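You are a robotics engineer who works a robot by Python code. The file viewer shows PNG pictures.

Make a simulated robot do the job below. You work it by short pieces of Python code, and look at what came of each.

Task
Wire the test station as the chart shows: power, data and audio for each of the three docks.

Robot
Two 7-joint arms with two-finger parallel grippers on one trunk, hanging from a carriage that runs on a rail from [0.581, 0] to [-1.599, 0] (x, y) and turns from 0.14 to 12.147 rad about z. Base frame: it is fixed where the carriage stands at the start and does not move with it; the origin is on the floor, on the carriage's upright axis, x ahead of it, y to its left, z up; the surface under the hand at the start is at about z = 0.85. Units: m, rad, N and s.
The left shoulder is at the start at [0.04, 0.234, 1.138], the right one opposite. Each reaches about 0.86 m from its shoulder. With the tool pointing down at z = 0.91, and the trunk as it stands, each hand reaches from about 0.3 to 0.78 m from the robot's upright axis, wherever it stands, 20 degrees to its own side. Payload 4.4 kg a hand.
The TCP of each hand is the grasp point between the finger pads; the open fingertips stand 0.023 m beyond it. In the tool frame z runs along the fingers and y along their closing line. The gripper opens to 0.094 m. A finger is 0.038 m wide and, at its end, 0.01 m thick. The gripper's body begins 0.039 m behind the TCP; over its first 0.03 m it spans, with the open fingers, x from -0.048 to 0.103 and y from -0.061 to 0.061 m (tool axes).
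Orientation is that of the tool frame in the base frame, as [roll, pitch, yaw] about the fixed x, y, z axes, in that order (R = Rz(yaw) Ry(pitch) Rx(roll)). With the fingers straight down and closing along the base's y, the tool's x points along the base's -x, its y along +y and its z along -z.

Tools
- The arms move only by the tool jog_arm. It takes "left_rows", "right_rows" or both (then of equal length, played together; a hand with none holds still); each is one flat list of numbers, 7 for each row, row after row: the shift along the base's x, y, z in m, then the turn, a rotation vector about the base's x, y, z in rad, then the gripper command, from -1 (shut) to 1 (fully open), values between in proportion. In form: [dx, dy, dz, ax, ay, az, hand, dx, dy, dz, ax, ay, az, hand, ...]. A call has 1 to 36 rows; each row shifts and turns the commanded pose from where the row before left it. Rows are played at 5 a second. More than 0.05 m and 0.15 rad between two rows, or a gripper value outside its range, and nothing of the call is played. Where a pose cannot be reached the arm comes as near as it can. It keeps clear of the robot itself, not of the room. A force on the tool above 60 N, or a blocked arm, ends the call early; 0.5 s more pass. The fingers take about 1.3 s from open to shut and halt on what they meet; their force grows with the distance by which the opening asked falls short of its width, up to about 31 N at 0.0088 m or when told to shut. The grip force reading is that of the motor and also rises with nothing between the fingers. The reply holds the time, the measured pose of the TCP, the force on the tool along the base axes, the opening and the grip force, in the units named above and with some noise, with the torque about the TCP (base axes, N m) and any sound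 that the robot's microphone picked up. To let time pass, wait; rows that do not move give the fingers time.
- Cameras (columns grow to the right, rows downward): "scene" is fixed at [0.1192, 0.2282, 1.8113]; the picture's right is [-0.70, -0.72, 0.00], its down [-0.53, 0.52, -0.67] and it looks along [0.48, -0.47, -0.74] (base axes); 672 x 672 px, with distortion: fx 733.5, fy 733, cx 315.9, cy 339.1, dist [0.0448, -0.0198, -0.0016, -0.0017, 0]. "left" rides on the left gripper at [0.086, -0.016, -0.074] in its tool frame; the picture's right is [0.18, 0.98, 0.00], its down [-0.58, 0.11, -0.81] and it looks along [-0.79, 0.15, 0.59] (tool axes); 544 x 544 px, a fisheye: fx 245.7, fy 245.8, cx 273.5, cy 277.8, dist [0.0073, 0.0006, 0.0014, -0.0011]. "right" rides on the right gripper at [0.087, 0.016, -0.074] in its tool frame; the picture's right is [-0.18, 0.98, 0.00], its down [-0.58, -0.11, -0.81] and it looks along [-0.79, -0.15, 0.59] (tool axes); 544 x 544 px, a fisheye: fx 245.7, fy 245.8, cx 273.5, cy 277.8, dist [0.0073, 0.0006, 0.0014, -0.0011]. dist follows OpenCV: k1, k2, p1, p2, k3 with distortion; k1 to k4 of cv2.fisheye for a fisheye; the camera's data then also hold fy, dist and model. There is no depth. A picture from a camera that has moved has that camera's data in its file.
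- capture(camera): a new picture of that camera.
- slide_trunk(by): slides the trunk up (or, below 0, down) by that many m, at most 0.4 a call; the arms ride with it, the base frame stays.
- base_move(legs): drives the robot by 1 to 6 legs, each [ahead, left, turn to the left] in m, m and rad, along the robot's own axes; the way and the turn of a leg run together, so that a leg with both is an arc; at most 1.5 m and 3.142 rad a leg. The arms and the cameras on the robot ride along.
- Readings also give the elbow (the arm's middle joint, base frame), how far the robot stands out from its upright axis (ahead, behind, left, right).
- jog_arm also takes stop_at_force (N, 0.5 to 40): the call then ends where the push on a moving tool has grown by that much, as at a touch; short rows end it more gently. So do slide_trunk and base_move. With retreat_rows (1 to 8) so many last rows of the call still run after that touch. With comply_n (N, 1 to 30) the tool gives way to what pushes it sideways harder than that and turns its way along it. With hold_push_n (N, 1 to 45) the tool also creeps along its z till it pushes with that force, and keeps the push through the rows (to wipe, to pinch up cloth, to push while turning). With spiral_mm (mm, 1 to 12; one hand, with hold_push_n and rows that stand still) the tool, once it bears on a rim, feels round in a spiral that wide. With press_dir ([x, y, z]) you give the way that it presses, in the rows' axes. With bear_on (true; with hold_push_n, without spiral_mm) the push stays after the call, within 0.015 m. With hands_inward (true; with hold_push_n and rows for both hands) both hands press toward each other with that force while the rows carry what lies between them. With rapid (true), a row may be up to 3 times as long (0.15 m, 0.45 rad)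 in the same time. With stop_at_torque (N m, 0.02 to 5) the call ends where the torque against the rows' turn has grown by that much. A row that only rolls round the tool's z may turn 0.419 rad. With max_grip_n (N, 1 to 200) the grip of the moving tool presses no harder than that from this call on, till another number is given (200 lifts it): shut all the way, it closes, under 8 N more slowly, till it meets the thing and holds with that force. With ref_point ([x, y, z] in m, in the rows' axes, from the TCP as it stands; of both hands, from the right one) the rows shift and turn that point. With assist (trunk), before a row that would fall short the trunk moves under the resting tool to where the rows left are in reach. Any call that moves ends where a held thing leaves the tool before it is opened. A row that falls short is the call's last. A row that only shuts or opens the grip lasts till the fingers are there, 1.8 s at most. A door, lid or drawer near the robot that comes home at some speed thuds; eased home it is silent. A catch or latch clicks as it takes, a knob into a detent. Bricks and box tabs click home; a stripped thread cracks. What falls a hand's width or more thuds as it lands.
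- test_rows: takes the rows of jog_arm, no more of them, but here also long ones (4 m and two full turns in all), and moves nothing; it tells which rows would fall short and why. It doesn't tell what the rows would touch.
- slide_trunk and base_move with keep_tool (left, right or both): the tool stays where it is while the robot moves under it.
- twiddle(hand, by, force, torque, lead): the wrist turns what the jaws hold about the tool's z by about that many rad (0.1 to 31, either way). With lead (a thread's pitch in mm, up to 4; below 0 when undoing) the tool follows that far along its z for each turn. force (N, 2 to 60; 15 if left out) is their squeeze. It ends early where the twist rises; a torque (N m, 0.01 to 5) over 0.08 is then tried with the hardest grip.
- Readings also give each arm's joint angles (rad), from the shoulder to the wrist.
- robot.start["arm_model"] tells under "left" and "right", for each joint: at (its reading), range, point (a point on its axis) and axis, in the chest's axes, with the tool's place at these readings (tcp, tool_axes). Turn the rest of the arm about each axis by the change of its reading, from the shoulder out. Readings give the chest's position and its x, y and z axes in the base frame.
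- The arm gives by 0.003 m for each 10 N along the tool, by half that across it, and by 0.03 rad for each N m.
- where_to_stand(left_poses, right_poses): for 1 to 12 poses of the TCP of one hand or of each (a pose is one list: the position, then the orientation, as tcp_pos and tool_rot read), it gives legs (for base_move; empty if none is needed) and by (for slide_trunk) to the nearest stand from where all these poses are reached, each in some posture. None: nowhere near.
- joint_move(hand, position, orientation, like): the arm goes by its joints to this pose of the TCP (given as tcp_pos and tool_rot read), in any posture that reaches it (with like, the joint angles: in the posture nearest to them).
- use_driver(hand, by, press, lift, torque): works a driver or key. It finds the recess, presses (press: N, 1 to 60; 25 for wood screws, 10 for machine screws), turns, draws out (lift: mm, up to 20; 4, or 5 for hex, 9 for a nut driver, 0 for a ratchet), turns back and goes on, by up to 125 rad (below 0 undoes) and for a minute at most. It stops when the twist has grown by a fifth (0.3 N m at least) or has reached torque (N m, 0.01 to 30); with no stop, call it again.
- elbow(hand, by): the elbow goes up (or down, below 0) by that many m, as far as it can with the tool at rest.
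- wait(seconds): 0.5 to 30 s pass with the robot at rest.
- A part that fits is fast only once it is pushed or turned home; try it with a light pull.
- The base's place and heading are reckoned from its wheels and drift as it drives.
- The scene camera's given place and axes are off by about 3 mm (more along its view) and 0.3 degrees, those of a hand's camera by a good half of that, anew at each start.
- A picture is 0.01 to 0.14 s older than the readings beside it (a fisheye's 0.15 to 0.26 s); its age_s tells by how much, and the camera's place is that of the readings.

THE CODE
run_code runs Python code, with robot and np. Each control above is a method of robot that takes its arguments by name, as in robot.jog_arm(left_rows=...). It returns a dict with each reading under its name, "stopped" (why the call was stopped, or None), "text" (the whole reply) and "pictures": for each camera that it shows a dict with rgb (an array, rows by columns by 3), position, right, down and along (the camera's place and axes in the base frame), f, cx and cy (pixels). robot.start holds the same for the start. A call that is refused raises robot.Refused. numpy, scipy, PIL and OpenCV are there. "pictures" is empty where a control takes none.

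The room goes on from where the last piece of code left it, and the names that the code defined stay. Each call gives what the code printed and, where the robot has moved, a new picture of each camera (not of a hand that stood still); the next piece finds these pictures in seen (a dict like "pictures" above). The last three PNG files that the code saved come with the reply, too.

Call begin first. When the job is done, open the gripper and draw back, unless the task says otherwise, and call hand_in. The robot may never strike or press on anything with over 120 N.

Request:
begin()

```text
The code runs in /workdir/runs/start0.
time_s: 0.0
left_tcp_pos: [0.5358, 0.0953, 1.2355]
left_tool_rot: [3.141, 0.001, 3.141]
left_contact_force: [0.2, -0.5, -0.3]
left_wrist_torque: [0.03, 0.0, 0.02]
left_width: 0.0938
left_gripper_force: 0.2
left_joint angles: [1.873, 0.374, -1.274, 1.395, 1.799, -2.011, 1.115]
left_elbow: [0.3814, 0.3429, 1.2505]
right_tcp_pos: [0.4928, -0.3774, 1.2381]
right_tool_rot: [3.141, -0.001, 3.141]
right_contact_force: [0.1, 0.4, -0.2]
right_wrist_torque: [0.02, 0.03, 0.02]
right_width: 0.094
right_gripper_force: 0.0
right_joint angles: [2.086, 0.984, -1.555, 1.562, -1.271, 2.011, -2.494]
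right_elbow: [0.2417, -0.5297, 1.2529]
trunk travel left (down, up): [-0.275, 0.495]
robot x, y, heading: [-0.0008, 0.0007, -0.001]
stands out: [0.588, 0.094, 0.422, 0.599]
chest position: [-0.0002, 0.0002, 1.1386]
chest axes: [[1.0, 0.0, 0.0], [0.0, 1.0, 0.0], [0.0, 0.0, 1.0]]
at 0 s; pictures: scene, right, left
```

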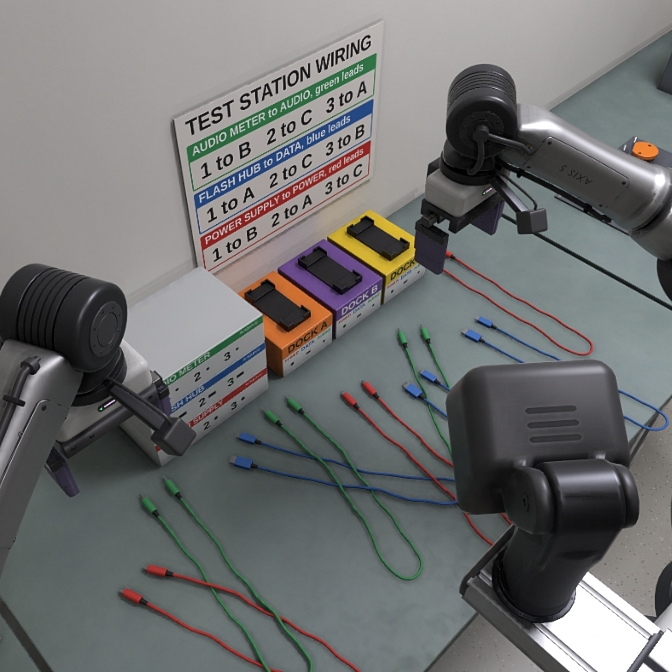

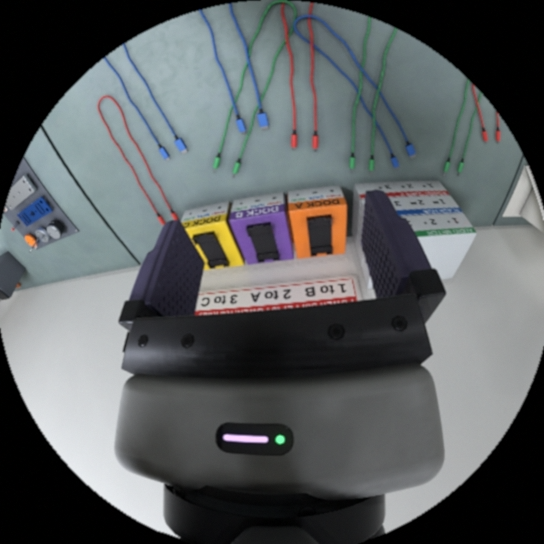

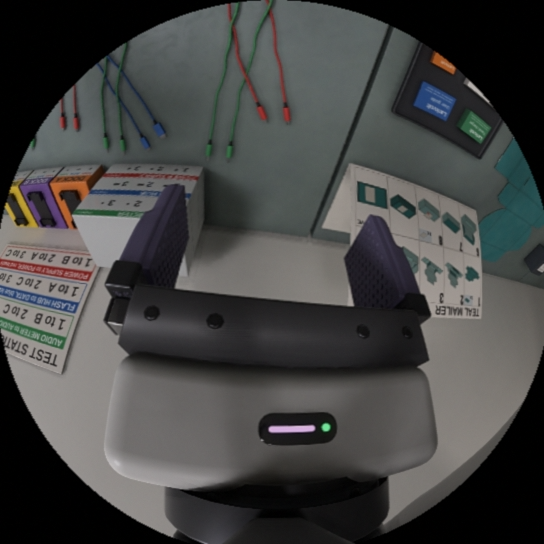

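```python
import cv2, time, json
from PIL import Image
print(robot.start.keys())
for k,v in robot.start.items():
    if k!='pictures' and k!='text': print(k, v)
for c,p in robot.start['pictures'].items():
    print(c,{k:v for k,v in p.items() if k!='rgb'})
def crop(rgb,x0,y0,x1,y1,s,name):
    im=Image.fromarray(rgb[y0:y1,x0:x1]).resize((int((x1-x0)*s),int((y1-y0)*s)),Image.LANCZOS); im.save(name)
sc=robot.start['pictures']['scene']['rgb']
crop(sc,110,190,450,480,3.5,'a.png')
crop(sc,160,10,400,290,4,'b.png')
```

```text
dict_keys(['stopped', 'text', 'time_s', 'left_tcp_pos', 'left_tool_rot', 'left_contact_force', 'left_wrist_torque', 'left_width', 'left_gripper_force', 'left_joint angles', 'left_elbow', 'right_tcp_pos', 'right_tool_rot', 'right_contact_force', 'right_wrist_torque', 'right_width', 'right_gripper_force', 'right_joint angles', 'right_elbow', 'trunk travel left (down, up)', 'robot x, y, heading', 'stands out', 'chest position', 'chest axes', 'pictures', 'arm_model'])
stopped None
time_s 0.0
left_tcp_pos [0.5358, 0.0953, 1.2355]
left_tool_rot [3.141, 0.001, 3.141]
left_contact_force [0.2, -0.5, -0.3]
left_wrist_torque [0.03, 0.0, 0.02]
left_width 0.0938
left_gripper_force 0.2
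left_joint angles [1.873, 0.374, -1.274, 1.395, 1.799, -2.011, 1.115]
left_elbow [0.3814, 0.3429, 1.2505]
right_tcp_pos [0.4928, -0.3774, 1.2381]
right_tool_rot [3.141, -0.001, 3.141]
right_contact_force [0.1, 0.4, -0.2]
right_wrist_torque [0.02, 0.03, 0.02]
right_width 0.094
right_gripper_force 0.0
right_joint angles [2.086, 0.984, -1.555, 1.562, -1.271, 2.011, -2.494]
right_elbow [0.2417, -0.5297, 1.2529]
trunk travel left (down, up) [-0.275, 0.495]
robot x, y, heading [-0.0008, 0.0007, -0.001]
stands out [0.588, 0.094, 0.422, 0.599]
chest position [-0.0002, 0.0002, 1.1386]
chest axes [[1.0, 0.0, 0.0], [0.0, 1.0, 0.0], [0.0, 0.0, 1.0]]
arm_model {'left': {'at': [1.87221, 0.37298, -1.27426, 1.39434, 1.79943, -2.0101, 1.11544], 'range': [[-1.15192, 2.96706], [-0.40143, 2.56563], [-2.56563, 2.56563], [0.03491, 2.51327], [-2.86234, 2.86234], [-2.00713, 2.00713], [-3.00197, 3.00197]], 'point': [[0.04, 0.1614, 0.0], [0.04, 0.2344, 0.0], [0.1399, 0.2753, 0.0311], [0.3807, 0.343, 0.1155], [0.4482, 0.2744, 0.1662], [0.5364, 0.0945, 0.2603], [0.5364, 0.0946, 0.2053]], 'axis': [[0.0, -1.0, 0.0], [-0.2969, 0.0, 0.9549], [-0.8892, -0.3645, -0.2765], [0.3856, -0.272, -0.8817], [-0.3984, 0.8128, -0.425], [-0.8979, -0.4401, 0.0002], [0.0002, -0.0001, 1.0]], 'slides': [False, False, False, False, False, False, False], 'tcp': [0.5364, 0.0946, 0.0983], 'tool_axes': [[-1.0, -0.0003, 0.0002], [-0.0003, 1.0, 0.0001], [-0.0002, 0.0001, -1.0]]}, 'right': {'at': [2.08497, 0.98419, -1.55561, 1.56207, -1.26973, 2.00992, -2.49408], 'range': [[-1.15192, 2.96706], [-0.40143, 2.56563], [-2.56563, 2.56563], [0.03491, 2.51327], [-2.86234, 2.86234], [-2.00713, 2.00713], [-3.00197, 3.00197]], 'point': [[0.04, -0.1614, 0.0], [0.04, -0.2343, 0.0], [0.0941, -0.3279, 0.0306], [0.2429, -0.5289, 0.1152], [0.333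, -0.4983, 0.1679], [0.4927, -0.3774, 0.262], [0.4927, -0.3774, 0.207]], 'axis': [[0.0, -1.0, 0.0], [0.4918, 0.0, -0.8707], [0.4819, -0.8328, 0.2722], [-0.5028, -0.0084, 0.8644], [0.7218, 0.5461, 0.4252], [-0.6033, 0.7975, -0.0001], [0.0001, -0.0001, -1.0]], 'slides': [False, False, False, False, False, False, False], 'tcp': [0.4928, -0.3774, 0.1], 'tool_axes': [[-1.0, -0.0002, -0.0001], [-0.0002, 1.0, -0.0001], [0.0001, -0.0001, -1.0]]}}
scene {'position': array([0.1192, 0.2282, 1.8113]), 'right': array([-0.6953, -0.7187,  0.    ]), 'down': array([-0.534 ,  0.5166, -0.6693]), 'along': array([ 0.481 , -0.4653, -0.743 ]), 'f': 733.5, 'cx': 315.9, 'cy': 339.1, 'fy': 733.0, 'dist': array([ 0.0448, -0.0198, -0.0016, -0.0017,  0.    ]), 'model': 'radial', 'age_s': 0.068}
right {'position': array([ 0.406 , -0.3602,  1.3117]), 'right': array([1.845e-01, 9.828e-01, 2.000e-04]), 'down': array([ 0.581 , -0.1093,  0.8065]), 'along': array([ 0.7927, -0.1487, -0.5913]), 'f': 245.7, 'cx': 273.5, 'cy': 277.8, 'fy': 245.8, 'dist': array([ 0.0073,  0.0006,  0.0014, -0.0011]), 'model': 'fisheye', 'age_s': 0.225}
left {'position': array([0.4506, 0.0772, 1.3102]), 'right': array([-1.852e-01,  9.828e-01, -8.000e-04]), 'down': array([0.5821, 0.1104, 0.8057]), 'along': array([ 0.7918,  0.1487, -0.5924]), 'f': 245.7, 'cx': 273.5, 'cy': 277.8, 'fy': 245.8, 'dist': array([ 0.0073,  0.0006,  0.0014, -0.0011]), 'model': 'fisheye', 'age_s': 0.204}
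at 0 s; pictures: a.png, b.png
```

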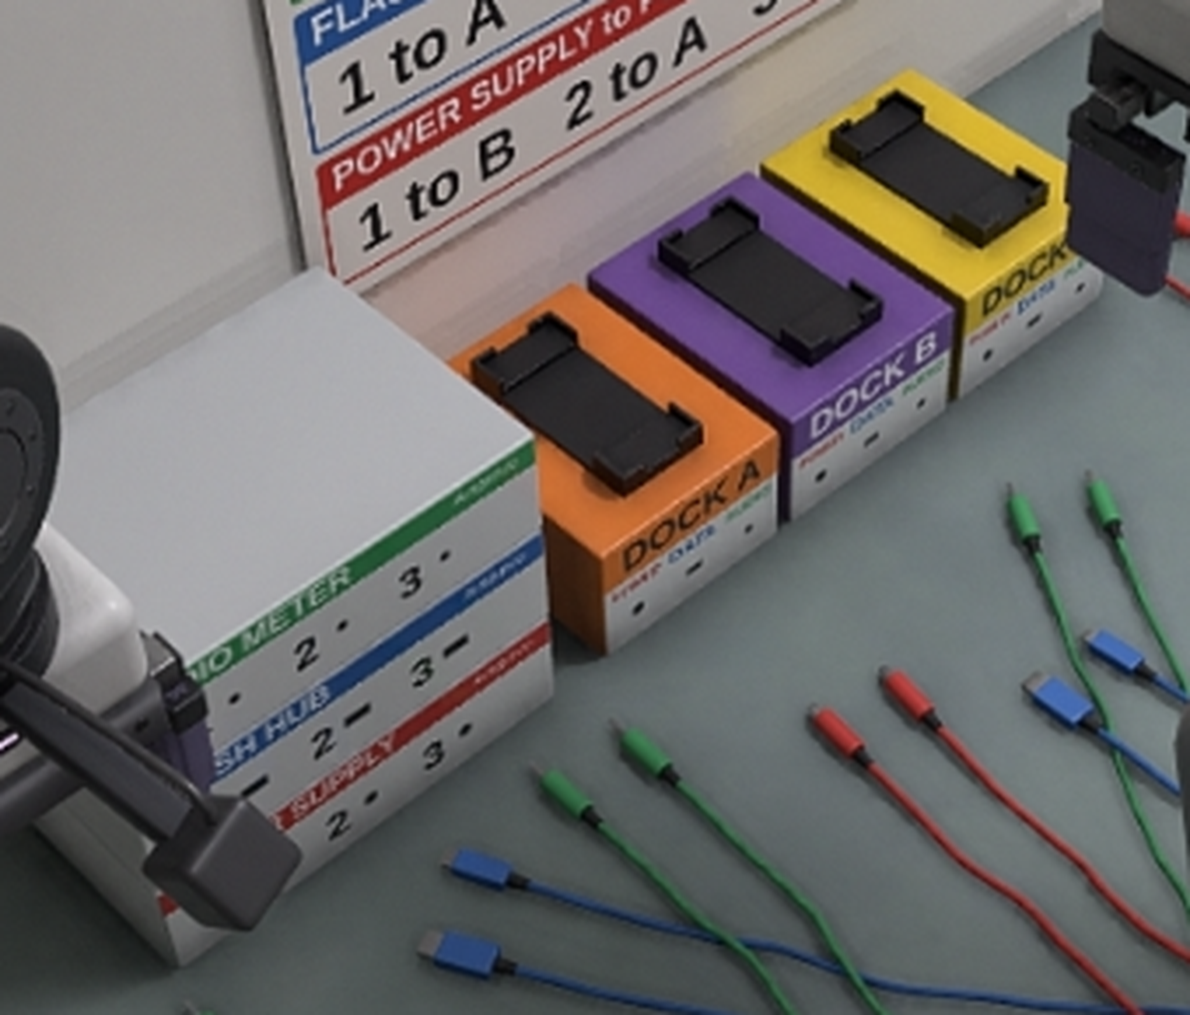

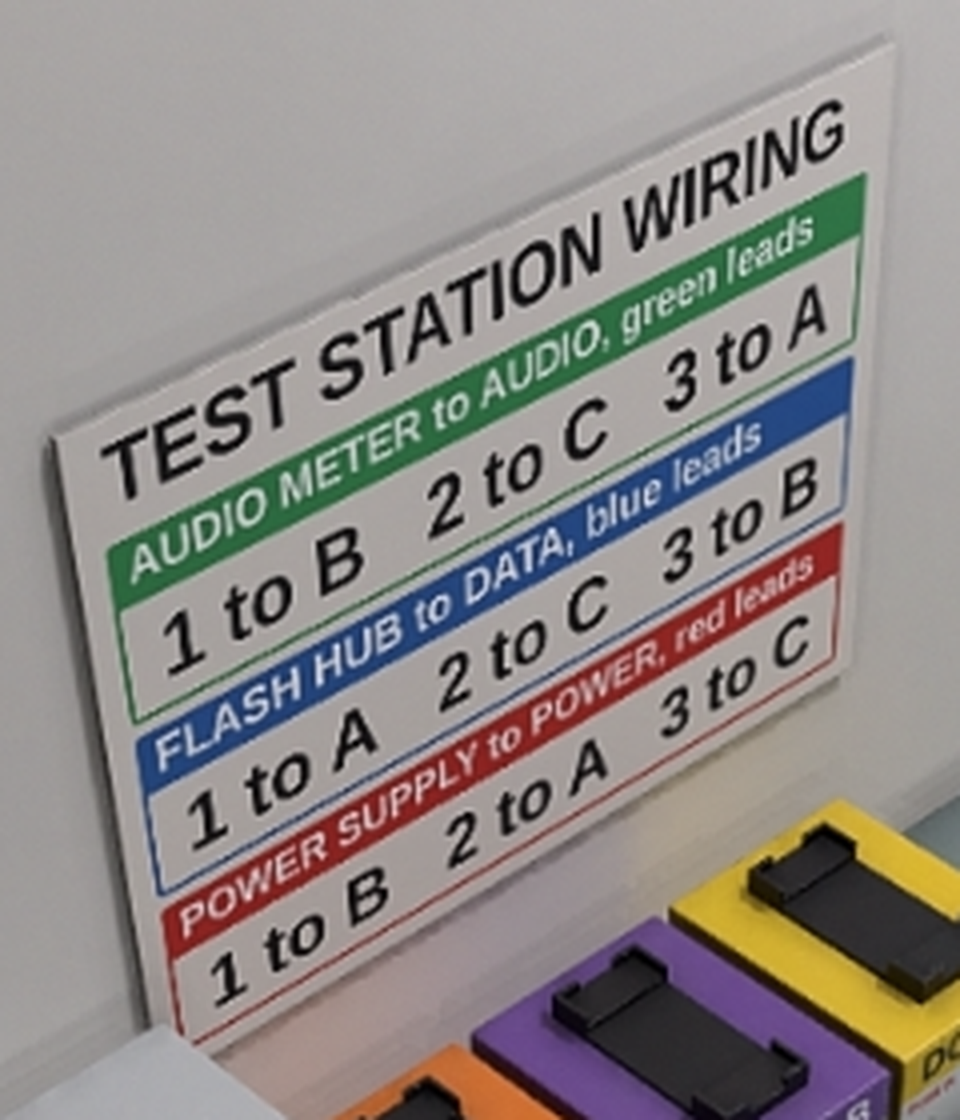

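```python
from scipy.spatial.transform import Rotation as Rot
from scipy.optimize import least_squares
from PIL import ImageDraw
np.set_printoptions(precision=4,suppress=True,linewidth=150)
def camR(p): return np.array([p['right'],p['down'],p['along']],float)
def proj(p,X):
    X=np.asarray(X,float); sh=X.shape[:-1]; X=X.reshape(-1,3)
    c=(X-p['position'])@camR(p).T; d=p['dist']
    if p['model']=='fisheye':
        r=np.hypot(c[:,0],c[:,1]); th=np.arctan2(r,c[:,2])
        td=th*(1+d[0]*th**2+d[1]*th**4+d[2]*th**6+d[3]*th**8)
        s=td/np.maximum(r,1e-12); x=c[:,0]*s; y=c[:,1]*s
    else:
        a=c[:,0]/c[:,2]; b=c[:,1]/c[:,2]; r2=a*a+b*b; k=1+d[0]*r2+d[1]*r2**2+d[4]*r2**3
        x=a*k+2*d[2]*a*b+d[3]*(r2+2*a*a); y=b*k+d[2]*(r2+2*b*b)+2*d[3]*a*b
    return np.stack([p['f']*x+p['cx'],p['fy']*y+p['cy']],-1).reshape(sh+(2,))
def ray(p,uv):
    uv=np.asarray(uv,float); x=(uv[0]-p['cx'])/p['f']; y=(uv[1]-p['cy'])/p['fy']; d=p['dist']
    if p['model']=='fisheye':
        td=np.hypot(x,y); th=td
        for _ in range(10): th=td/(1+d[0]*th**2+d[1]*th**4+d[2]*th**6+d[3]*th**8)
        v=np.array([x/td*np.sin(th),y/td*np.sin(th),np.cos(th)])
    else:
        a,b=x,y
        for _ in range(10):
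            r2=a*a+b*b; k=1+d[0]*r2+d[1]*r2**2+d[4]*r2**3
            a,b=(x-2*d[2]*a*b-d[3]*(r2+2*a*a))/k,(y-d[2]*(r2+2*b*b)-2*d[3]*a*b)/k
        v=np.array([a,b,1.]); v/=np.linalg.norm(v)
    return camR(p).T@v
def onplane(p,uv,ax,val):
    r=ray(p,uv); return p['position']+r*(val-p['position'][ax])/r[ax]
def tri(obs):
    A=np.zeros((3,3)); b=np.zeros(3)
    for p,uv in obs:
        r=ray(p,uv); M=np.eye(3)-np.outer(r,r); A+=M; b+=M@p['position']
    X=np.linalg.solve(A,b); return X,[np.round(proj(p,X)-uv,1) for p,uv in obs]
def remap(p,X):
    uv=proj(p,X).astype(np.float32)
    return cv2.remap(p['rgb'],uv[...,0],uv[...,1],cv2.INTER_CUBIC)
def top(p,x0,x1,y0,y1,z,res=0.001,grid=0.05,name=None):
    xs=np.arange(x1,x0,-res); ys=np.arange(y1,y0,-res)
    X=np.stack(np.broadcast_arrays(xs[:,None],ys[None,:],z),-1)
    im=Image.fromarray(remap(p,X)); d=ImageDraw.Draw(im)
    if grid:
        for x in np.arange(np.ceil(x0/grid)*grid,x1,grid):
            r=(x1-x)/res; d.line([(0,r),(12,r)],fill='yellow'); d.text((14,r-5),'%.3f'%x,fill='yellow')
            for y in np.arange(np.ceil(y0/grid)*grid,y1,grid):
                c=(y1-y)/res; d.line([(c-2,r),(c+2,r)],fill='yellow'); d.line([(c,r-2),(c,r+2)],fill='yellow')
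        for y in np.arange(np.ceil(y0/grid)*grid,y1,grid):
            c=(y1-y)/res; d.line([(c,0),(c,12)],fill='yellow'); d.text((c-14,14),'%.3f'%y,fill='yellow')
    if name: im.save(name)
    return im
P0=robot.start['pictures']
top(P0['scene'],0.15,0.95,-0.85,0.35,0.855,name='a.png')
top(P0['right'],0.15,0.95,-0.85,0.35,0.855,name='b.png')
top(P0['left'],0.15,0.95,-0.85,0.35,0.855,name='c.png')
```

```text
at 0 s; pictures: a.png, b.png, c.png
```

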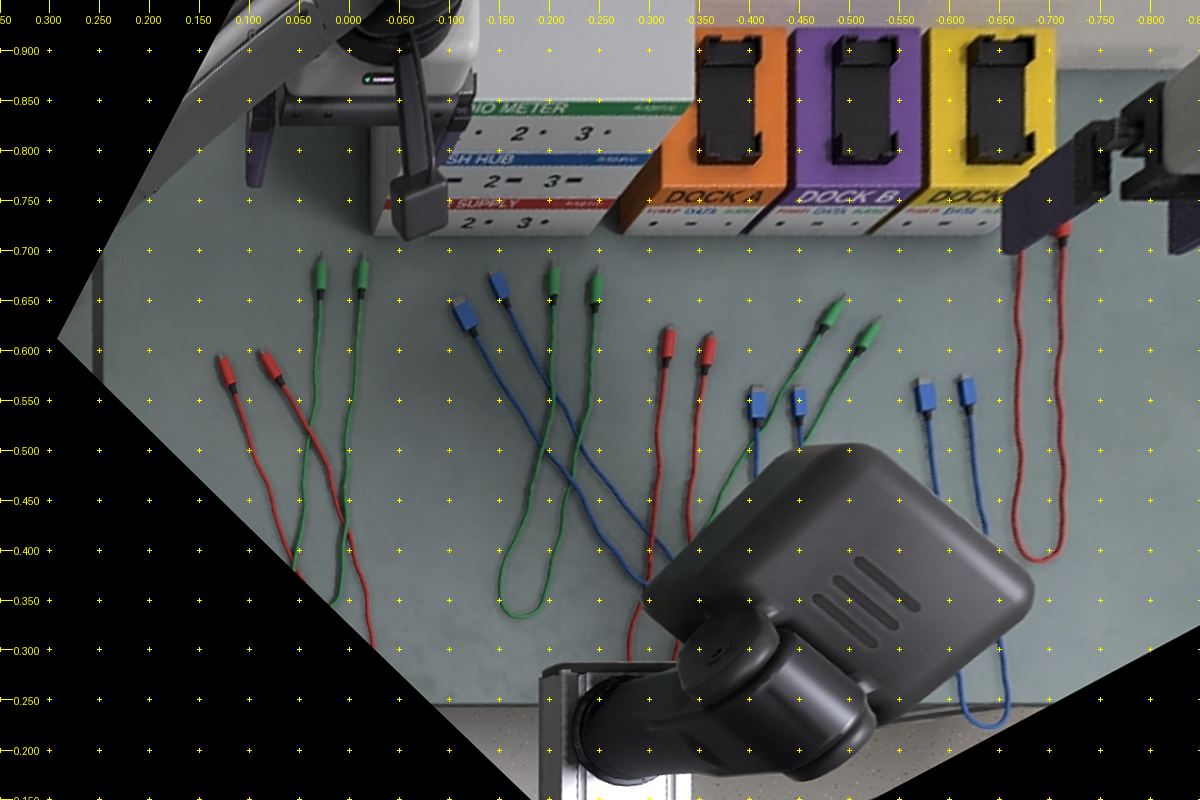

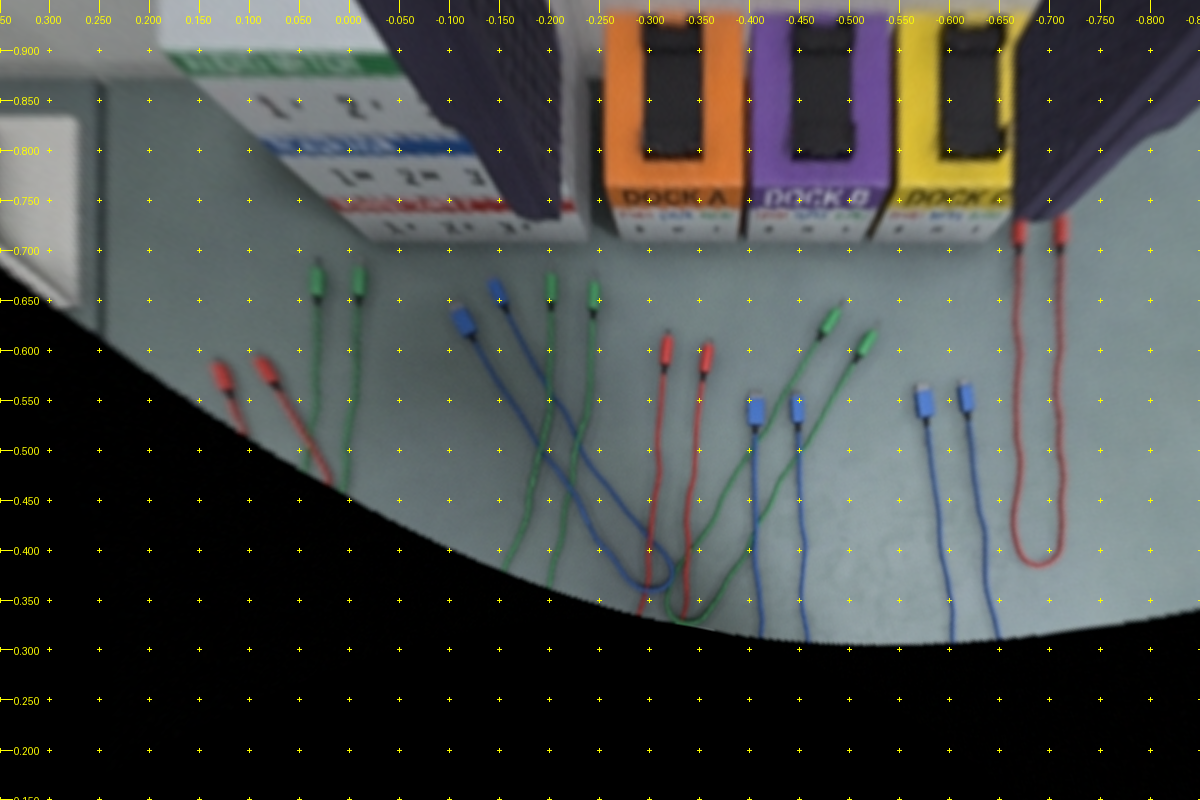

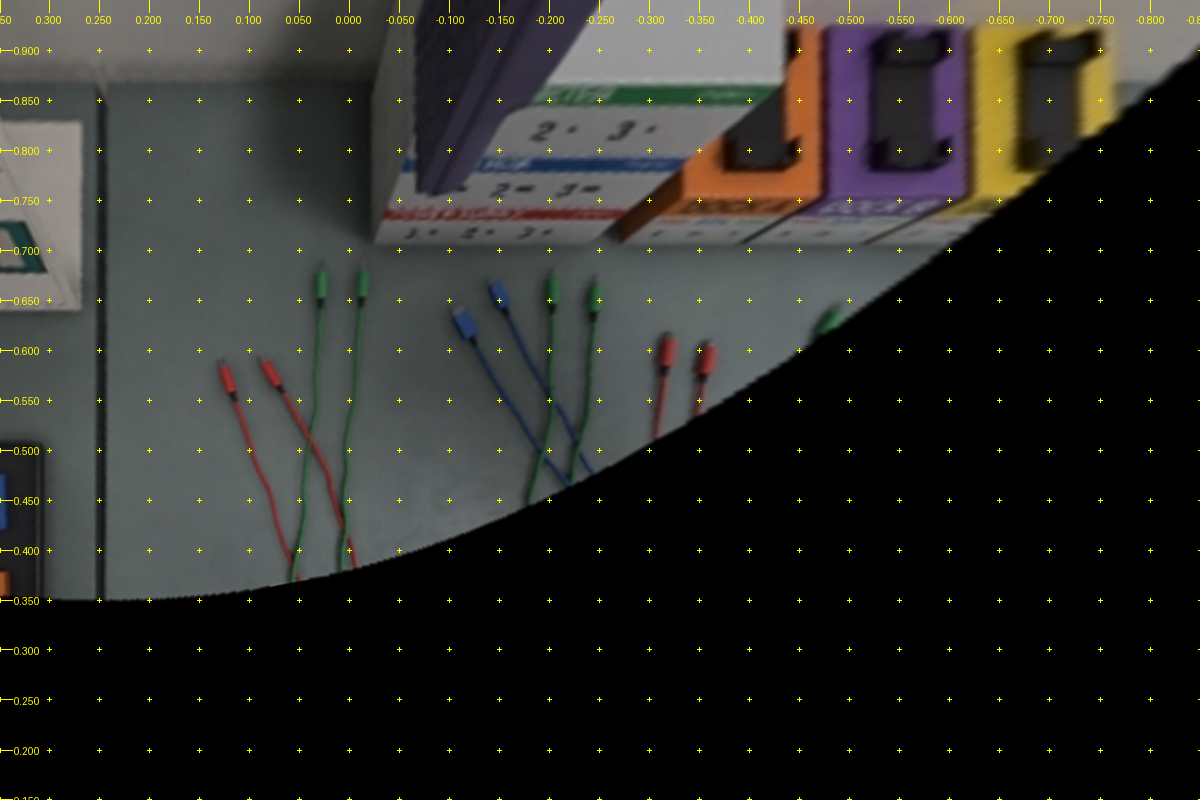

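```python
def front(p,y0,y1,z0,z1,x,res=0.0005,grid=0.02,name=None):
    zs=np.arange(z1,z0,-res); ys=np.arange(y1,y0,-res)
    X=np.stack(np.broadcast_arrays(x,ys[None,:],zs[:,None]),-1)
    im=Image.fromarray(remap(p,X)); d=ImageDraw.Draw(im)
    if grid:
        for z in np.arange(np.ceil(z0/grid)*grid,z1,grid):
            r=(z1-z)/res; d.line([(0,r),(12,r)],fill='yellow'); d.text((14,r-5),'%.3f'%z,fill='yellow')
        for y in np.arange(np.ceil(y0/grid)*grid,y1,grid):
            c=(y1-y)/res; d.line([(c,0),(c,12)],fill='yellow'); d.text((c-14,14),'%.3f'%y,fill='yellow')
    if name: im.save(name)
    return im
def vstack(ims,name):
    W=max(i.width for i in ims); o=Image.new('RGB',(W,sum(i.height for i in ims))); y=0
    for i in ims: o.paste(i,(0,y)); y+=i.height
    if name:o.save(name)
    return o
def hstack(ims,name):
    H=max(i.height for i in ims); o=Image.new('RGB',(sum(i.width for i in ims),H)); x=0
    for i in ims: o.paste(i,(x,0)); x+=i.width
    if name:o.save(name)
    return o
vstack([front(P0[c],-0.68,0.0,0.83,1.03,0.715,grid=0.05) for c in ['scene','right','left']],'a.png')
S={'last':robot.start,'g':{'left':1.0,'right':1.0}}
def upd(r):
    if 'left_tcp_pos' in r or 'right_tcp_pos' in r:
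        d=dict(S['last']); d.update(r); S['last']=d
    return r
def pose(h,r=None):
    r=r or S['last']; return np.array(r[h+'_tcp_pos']),Rot.from_euler('xyz',r[h+'_tool_rot']).as_matrix()
RD=np.diag([-1.,1,-1])
def ori(yaw=0,tilt=0,roll=0):
    # yaw about z (deg), tilt: fingers toward +x, roll about the plug axis (x)
    return Rot.from_euler('z',yaw,degrees=True).as_matrix()@Rot.from_euler('x',roll,degrees=True).as_matrix()@Rot.from_euler('y',-tilt,degrees=True).as_matrix()@RD
def rpy(R): return list(Rot.from_matrix(R).as_euler('xyz'))
def mkrows(p0,R0,p1,R1,g,step=0.03,astep=0.1,n=None):
    dp=np.array(p1)-p0; rv=Rot.from_matrix(R1@R0.T).as_rotvec()
    n=n or max(1,int(np.ceil(max(np.linalg.norm(dp)/step,np.linalg.norm(rv)/astep))))
    return [list(dp/n)+list(rv/n)+[g] for _ in range(n)]
def flat(rows): return [float(v) for r in rows for v in r]
def show(h,r=None):
    r=r or S['last']
    print(h,'p',r[h+'_tcp_pos'],'rot',r[h+'_tool_rot'],'F',r[h+'_contact_force'],'w',r[h+'_width'],'gf',r[h+'_gripper_force'],'stop',r.get('stopped'))
def jog(h,rows,**kw):
    for i in range(0,len(rows),36):
        r=upd(robot.jog_arm(**{h+'_rows':flat(rows[i:i+36])},**kw)); S['g'][h]=rows[min(len(rows),i+36)-1][6]
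        if r['stopped']: print('STOPPED',r['stopped']); break
    return r
def move(h,p=None,R=None,g=None,step=0.03,astep=0.1,quiet=False,**kw):
    p0,R0=pose(h); p=p0 if p is None else np.array(p,float); R=R0 if R is None else R; g=S['g'][h] if g is None else g
    r=jog(h,mkrows(p0,R0,p,R,g,step,astep),**kw)
    p1,R1=pose(h); e=np.linalg.norm(p1-p); ea=Rot.from_matrix(R1@R.T).magnitude()
    if not quiet or e>0.003 or ea>0.03: show(h); print('   err',p1-p,'%.3f'%ea)
    return r
def test(h,wps):
    p0,R0=pose(h); rows=[]
    for p,R in wps:
        rows+=mkrows(p0,R0,p,R,S['g'][h],0.1,0.3); p0,R0=np.array(p),R
    r=robot.test_rows(**{h+'_rows':flat(rows)}); return r['text']
def cap(c):
    r=robot.capture(camera=c); upd(r); p=r['pictures'][c]
    if c!='scene': p['tcp'],p['R']=pose(c)
    p['cam']=c
    return p
r=robot.capture(camera='right'); print(r['text']); print(r.keys())
print(robot.where_to_stand(right_poses=[[0.69,-0.62,0.89]+rpy(ori(0,25)),[0.69,-0.07,0.89]+rpy(ori(0,25)),[0.69,-0.07,0.99]+rpy(ori(0,25)),[0.72,-0.71,0.875]+rpy(ori(0,0)),[0.58,0.12,0.88]+rpy(ori(15,25))])['text'])
```

```text
taken
dict_keys(['stopped', 'text', 'taken', 'pictures'])
legs: [[0.3001, 0.0, 0.0]]
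by: 0.0
at 0 s; pictures: scene, a.png
```

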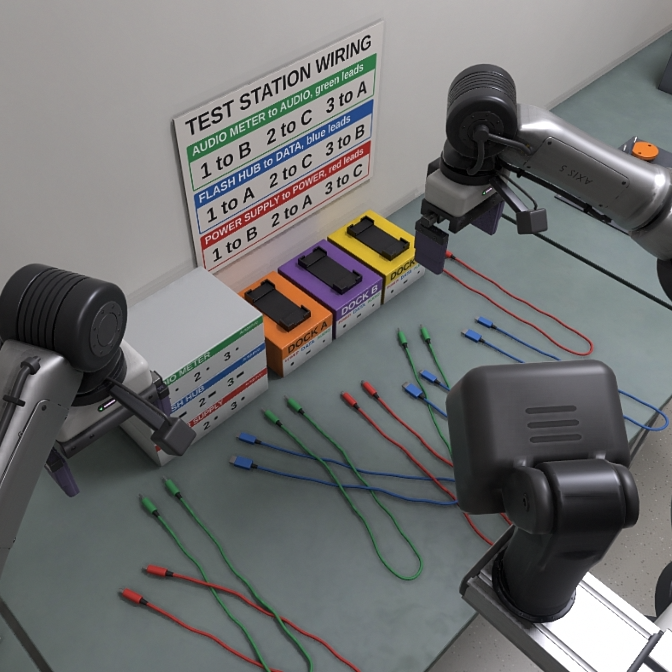

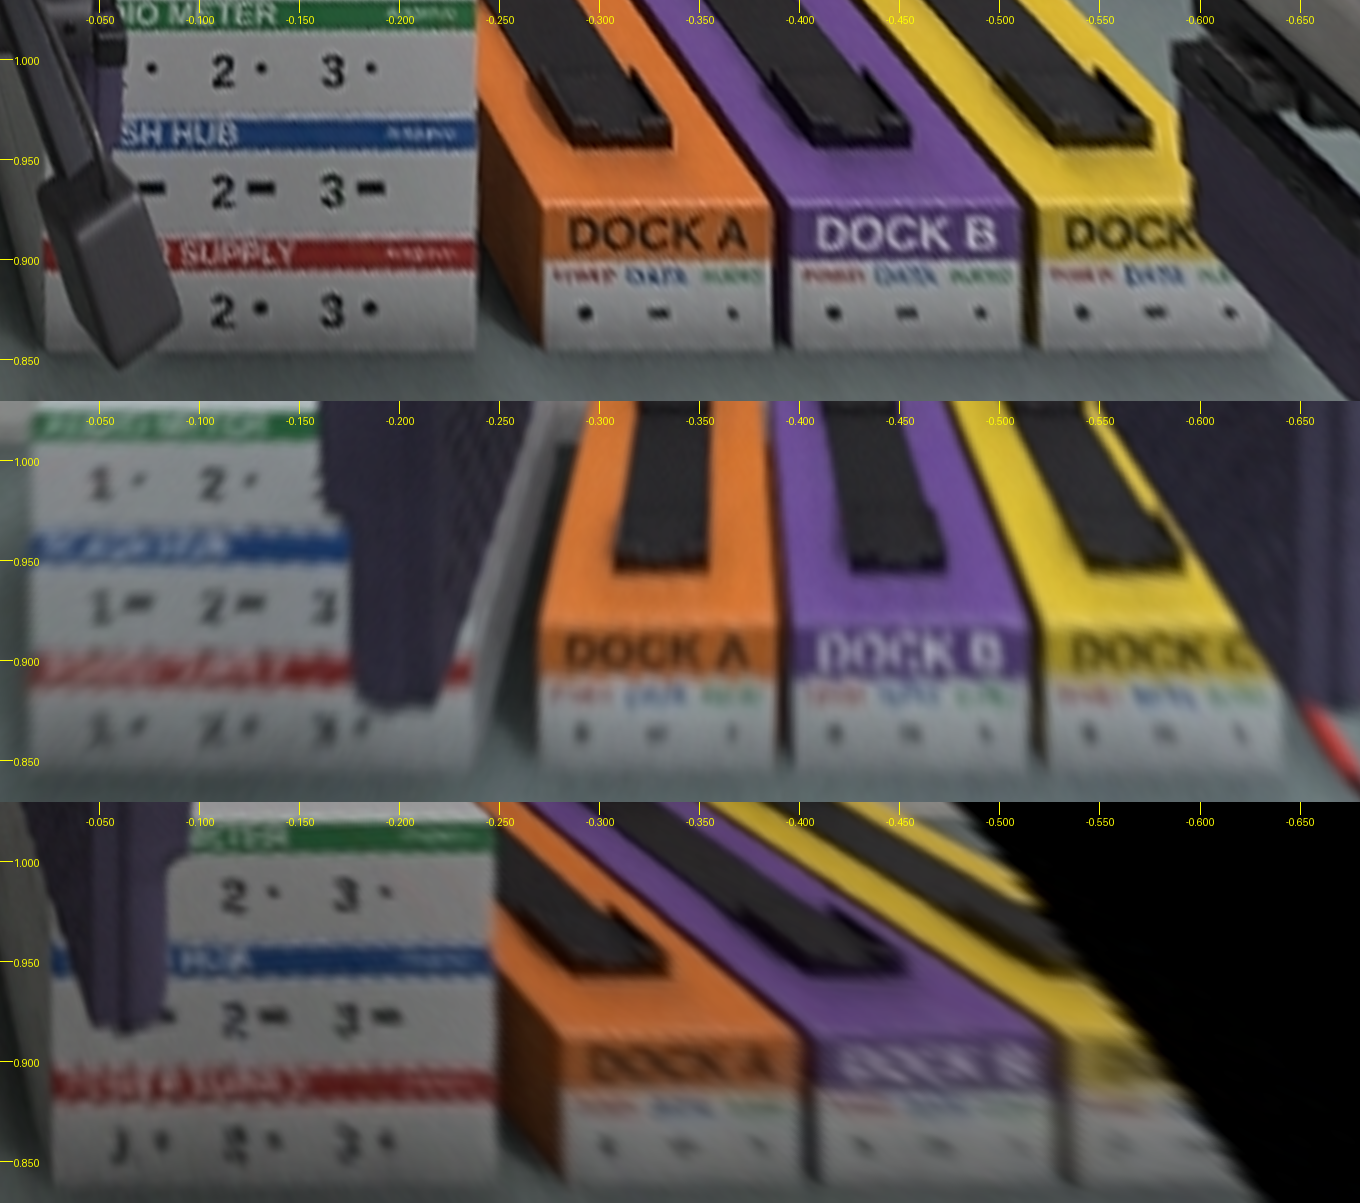

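```python
print(test('right',[([0.50,-0.20,1.05],ori(0,0))]))
print(test('left',[([0.50,0.03,1.15],ori(-70,10))]))
```

```text
every row is in reach
every row is in reach
at 0 s; pictures: scene
```

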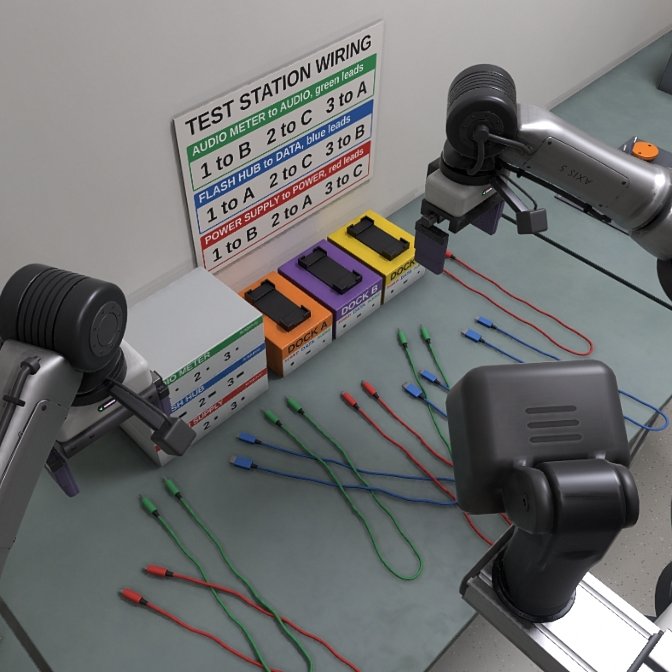

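```python
move('right',[0.50,-0.18,1.03],ori(0,0),g=-0.6)
move('left',[0.50,0.0,1.13],ori(-80,15))
pl=cap('left')
def side(p,x0,x1,z0,z1,y,res=0.0004,grid=0.02,name=None):
    zs=np.arange(z1,z0,-res); xs=np.arange(x0,x1,res)
    X=np.stack(np.broadcast_arrays(xs[None,:],y,zs[:,None]),-1)
    im=Image.fromarray(remap(p,X)); d=ImageDraw.Draw(im)
    if grid:
        for z in np.arange(np.ceil(z0/grid)*grid,z1,grid):
            r=(z1-z)/res; d.line([(0,r),(12,r)],fill='yellow'); d.text((14,r-5),'%.3f'%z,fill='yellow')
        for x in np.arange(np.ceil(x0/grid)*grid,x1,grid):
            c=(x-x0)/res; d.line([(c,0),(c,12)],fill='yellow'); d.text((c-14,14),'%.3f'%x,fill='yellow')
    if name: im.save(name)
    return im
side(pl,0.36,0.62,0.97,1.25,-0.165,name='a.png')
```

```text
right p [0.5005, -0.1787, 1.0306] rot [-3.135, 0.001, 3.141] F [0.3, 0.8, 0.1] w 0.0186 gf 0.0 stop None
   err [0.0005 0.0013 0.0006] 0.007
left p [0.5002, -0.0016, 1.1297] rot [-3.137, 0.26, 1.742] F [-0.9, -0.4, 0.2] w 0.0938 gf 0.0 stop None
   err [ 0.0002 -0.0016 -0.0003] 0.007
at 6 s; pictures: scene, right, left, a.png
```

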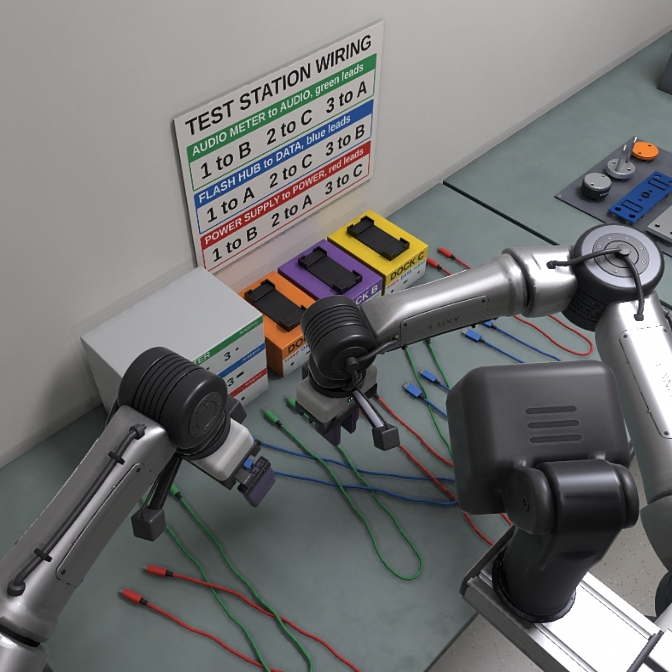

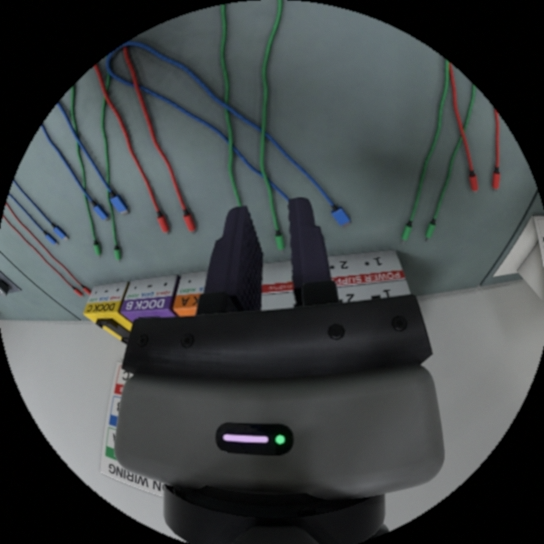

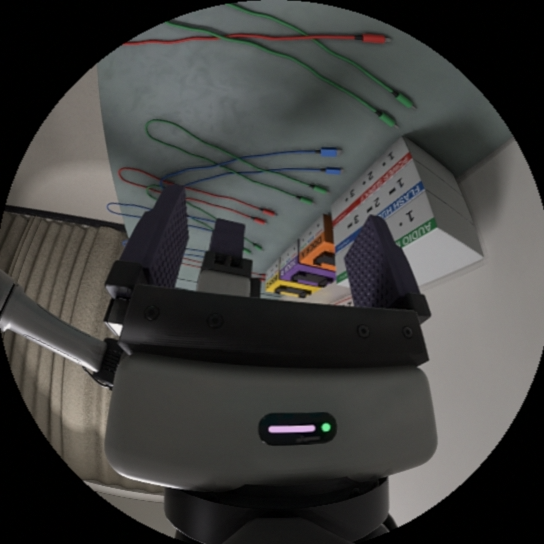

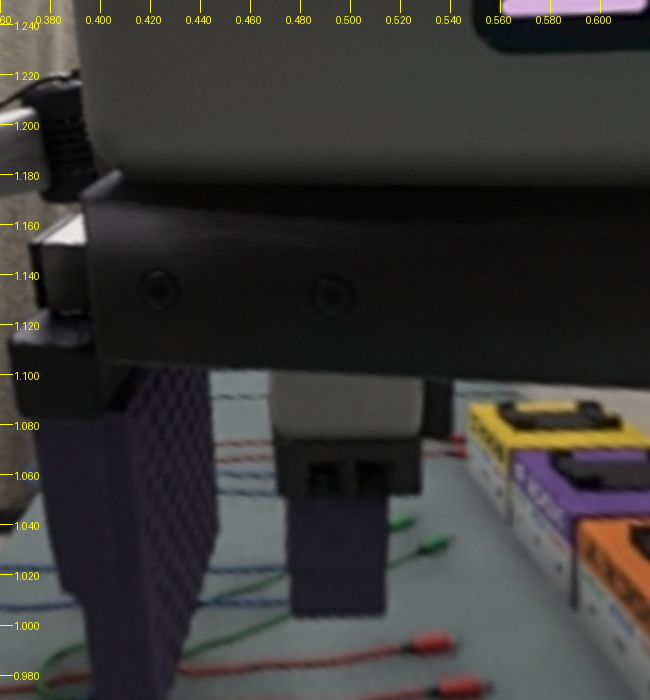

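```python
print(test('left',[([0.50,0.0,1.14],ori(-80,55))]))
move('left',[0.50,0.0,1.15],ori(-80,55))
pl=cap('left'); print(pl['position'])
side(pl,0.36,0.62,0.97,1.25,-0.18,res=0.0003,name='a.png')
```

```text
every row is in reach
left p [0.4998, 0.0031, 1.1514] rot [3.137, 0.964, 1.75] F [-0.2, 1.0, 0.2] w 0.0938 gf 0.0 stop None
   err [-0.0002  0.0031  0.0014] 0.010
[0.4645 0.108  1.1229]
at 8 s; pictures: scene, left, a.png
```

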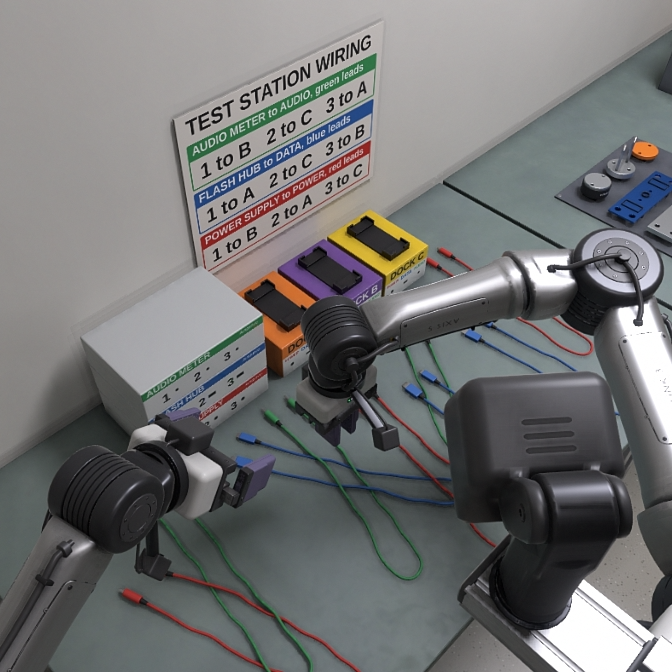

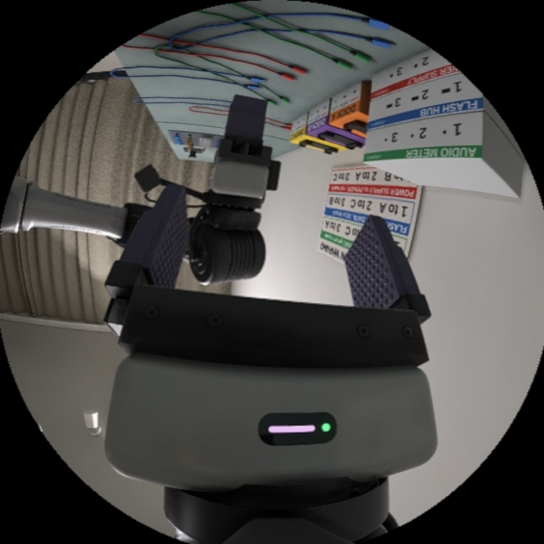

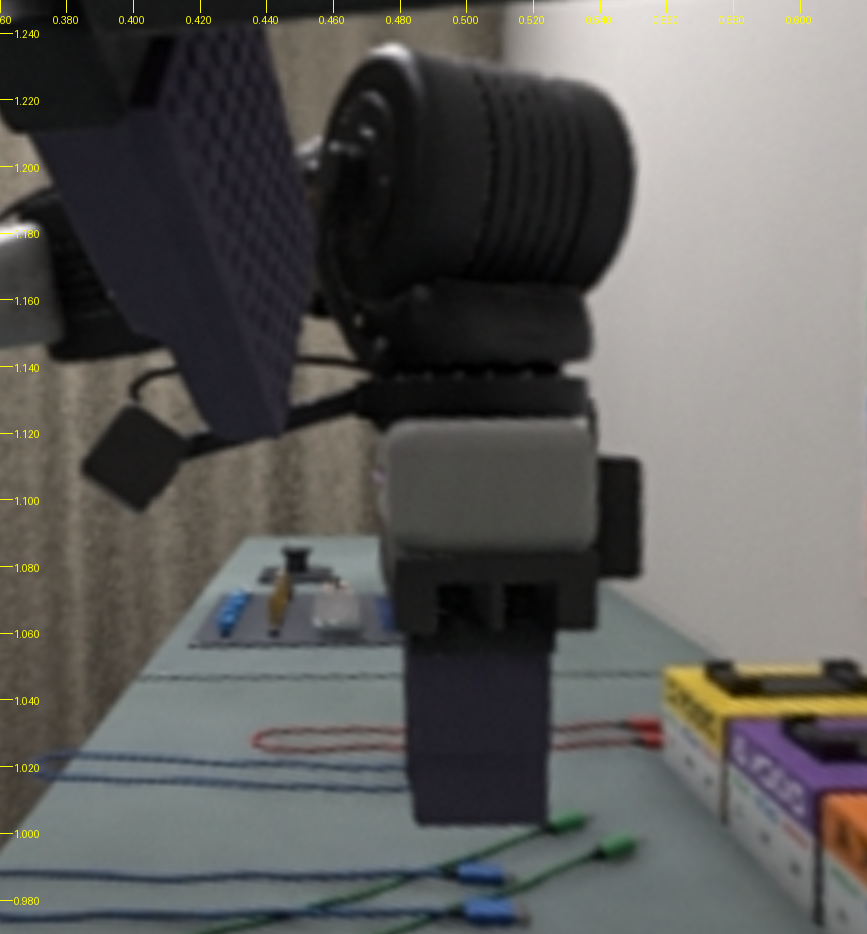

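```python
move('right',[0.40,-0.30,1.10],ori(0,20),g=1)
move('left',[0.40,0.12,1.12],ori(-30,20))
r=upd(robot.base_move(legs=[[0.16,0,0]])); print(r['text'])
```

```text
right p [0.4006, -0.3007, 1.099] rot [3.139, 0.354, -3.137] F [0.5, -0.5, 0.2] w 0.0936 gf 0.0 stop None
   err [ 0.0006 -0.0007 -0.001 ] 0.008
left p [0.3985, 0.1199, 1.1196] rot [-3.134, 0.35, 2.623] F [-0.1, -1.3, -0.2] w 0.0938 gf 0.1 stop None
   err [-0.0015 -0.0001 -0.0004] 0.008
time_s: 14.0
left_tcp_pos: [0.5565, 0.1203, 1.1186]
left_tool_rot: [-3.133, 0.349, 2.626]
left_contact_force: [-0.9, -0.6, 0.3]
left_wrist_torque: [0.03, 0.0, -0.01]
left_width: 0.0938
left_gripper_force: 0.0
left_joint angles: [1.759, 0.744, -1.316, 2.279, 1.63, -1.585, 1.038]
left_elbow: [0.4876, 0.4668, 1.1988]
right_tcp_pos: [0.5607, -0.3002, 1.1001]
right_tool_rot: [3.139, 0.353, -3.138]
right_contact_force: [0.0, -0.2, -0.6]
right_wrist_torque: [0.02, -0.02, 0.0]
right_width: 0.0936
right_gripper_force: 0.1
right_joint angles: [2.061, 1.236, -1.716, 2.34, -1.548, 1.525, -2.042]
right_elbow: [0.3357, -0.5783, 1.2058]
trunk travel left (down, up): [-0.272, 0.498]
robot x, y, heading: [0.1584, 0.0026, 0.0]
stands out: [0.45, 0.094, 0.539, 0.647]
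chest position: [0.1573, 0.0004, 1.1353]
chest axes: [[1.0, 0.0017, -0.0004], [-0.0017, 1.0, 0.0], [0.0004, 0.0, 1.0]]
at 14 s; pictures: scene, right, left
```

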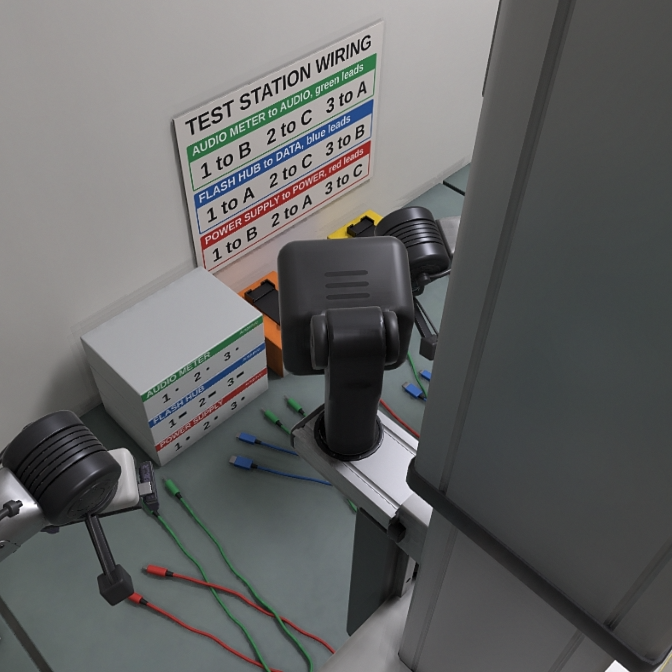

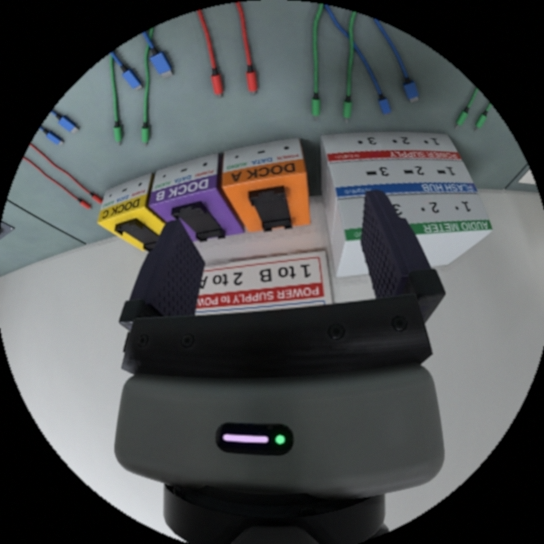

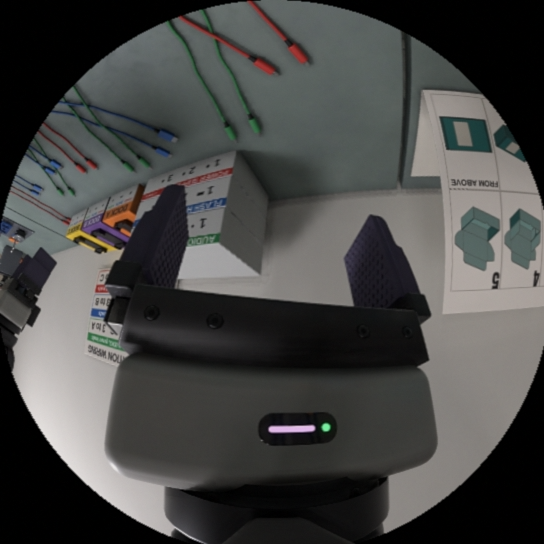

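```python
def boxpts(x,y,z,n=3):
    return np.array([[a,b,c] for a in np.linspace(*x,n) for b in np.linspace(*y,n+2) for c in np.linspace(*z,n)])
def gpts(w):
    return {'finger':np.vstack([boxpts((-.019,.019),(w/2,w/2+.012),(-.03,.023)),boxpts((-.019,.019),(-w/2-.012,-w/2),(-.03,.023))]),
     'body':boxpts((-.027,.027),(-.061,.061),(-.095,-.037),5),'box':boxpts((-.048,-.027),(-.04,.04),(-.085,-.043),5),
     'cam':np.array([[x,y,z] for x,z in [(.098,-.062),(.115,-.079),(.083,-.079),(.1,-.096)] for y in (-.035,0,.035)]),
     'wrist':np.array([0,0,-.162])+0.055*np.array([[1,0,0],[-1,0,0],[0,1,0],[0,-1,0],[.7,.7,0],[-.7,.7,0],[.7,-.7,0],[-.7,-.7,0]])}
XF=0.708; ZT=0.85
def obst(): return {'table':([-1,-2,0],[2,2,ZT]),'rack':([XF,-.245,0],[1,-.02,ZT+.18]),'dock':([XF,-.643,0],[1,-.268,ZT+.074]),'cradle':([XF+.015,-.62,0],[1,-.29,ZT+.09]),'wall':([.86,-2,0],[2,2,3])}
def clear(p,R,w=0.094):
    out=[]
    for k,P in gpts(w).items():
        W=P@R.T+p
        for o,(lo,hi) in obst().items():
            d=np.maximum(np.array(lo)-W,W-np.array(hi)); dd=np.where((d>0).any(1),np.linalg.norm(np.maximum(d,0),axis=1),d.max(1))
            out.append((round(float(dd.min()),4),k,o))
    return sorted(out)[:3]
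def pathclear(h,p,R,w=0.094):
    p0,R0=pose(h); rv=Rot.from_matrix(R@R0.T).as_rotvec()
    return min(clear(p0+(np.array(p)-p0)*t,Rot.from_rotvec(rv*t).as_matrix()@R0,w)[0] for t in np.linspace(0,1,12))
def still(h,n=2):
    return jog(h,[[0,0,0,0,0,0,S['g'][h]]]*n)
def snap(h,n=3):
    # settle, then average a few pictures and readings
    still(h,2); ps=[];Ps=[];Rs=[]
    for i in range(n):
        r=upd(robot.wait(seconds=0.5)); a,b=pose(h); Ps.append(a); Rs.append(b)
        ps.append(robot.capture(camera=h)['pictures'][h])
    p=dict(ps[-1]); p['rgb']=np.mean([q['rgb'] for q in ps],0).round().astype(np.uint8)
    for k in ['position','right','down','along']: p[k]=np.mean([q[k] for q in ps],0)
    p['tcp']=np.mean(Ps,0); p['R']=Rot.from_matrix(Rs).mean().as_matrix(); p['cam']=h; p['sd']=np.std(Ps,0); p['csd']=np.std([q['position'] for q in ps],0); p['q']=r[h+'_joint angles']
    return p
V=[]
for p,R in [([0.64,-0.33,0.93],ori(0,20)),([0.66,-0.33,0.91],ori(10,30))]:
    print(pathclear('right',p,R)); move('right',p,R); v=snap('right',4); V.append(v); print(v['tcp'],v['sd'],v['csd'], v['R'].T@(v['position']-v['tcp']))
Image.fromarray(V[-1]['rgb'][::-1,::-1]).resize((1088,1088),Image.LANCZOS).save('a.png')
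top(V[0],0.54,0.68,-0.43,-0.27,0.856,res=0.00015,grid=0.01,name='b.png')
```

```text
(0.0423, 'finger', 'dock')
right p [0.6373, -0.3308, 0.9288] rot [3.141, 0.35, 3.137] F [-0.8, -0.2, 0.9] w 0.0936 gf 0.0 stop None
   err [-0.0027 -0.0008 -0.0012] 0.005
[ 0.6376 -0.3307  0.9293] [0. 0. 0.] [0. 0. 0.] [ 0.0864  0.0158 -0.0743]
(0.0102, 'finger', 'dock')
right p [0.661, -0.3317, 0.9102] rot [-3.14, 0.526, -2.961] F [-0.5, 0.0, -0.2] w 0.0936 gf 0.1 stop None
   err [ 0.001  -0.0017  0.0002] 0.006
[ 0.6608 -0.3317  0.9104] [0. 0. 0.] [0. 0. 0.] [ 0.0865  0.0165 -0.0738]
at 22 s; pictures: scene, right, a.png, b.png
```

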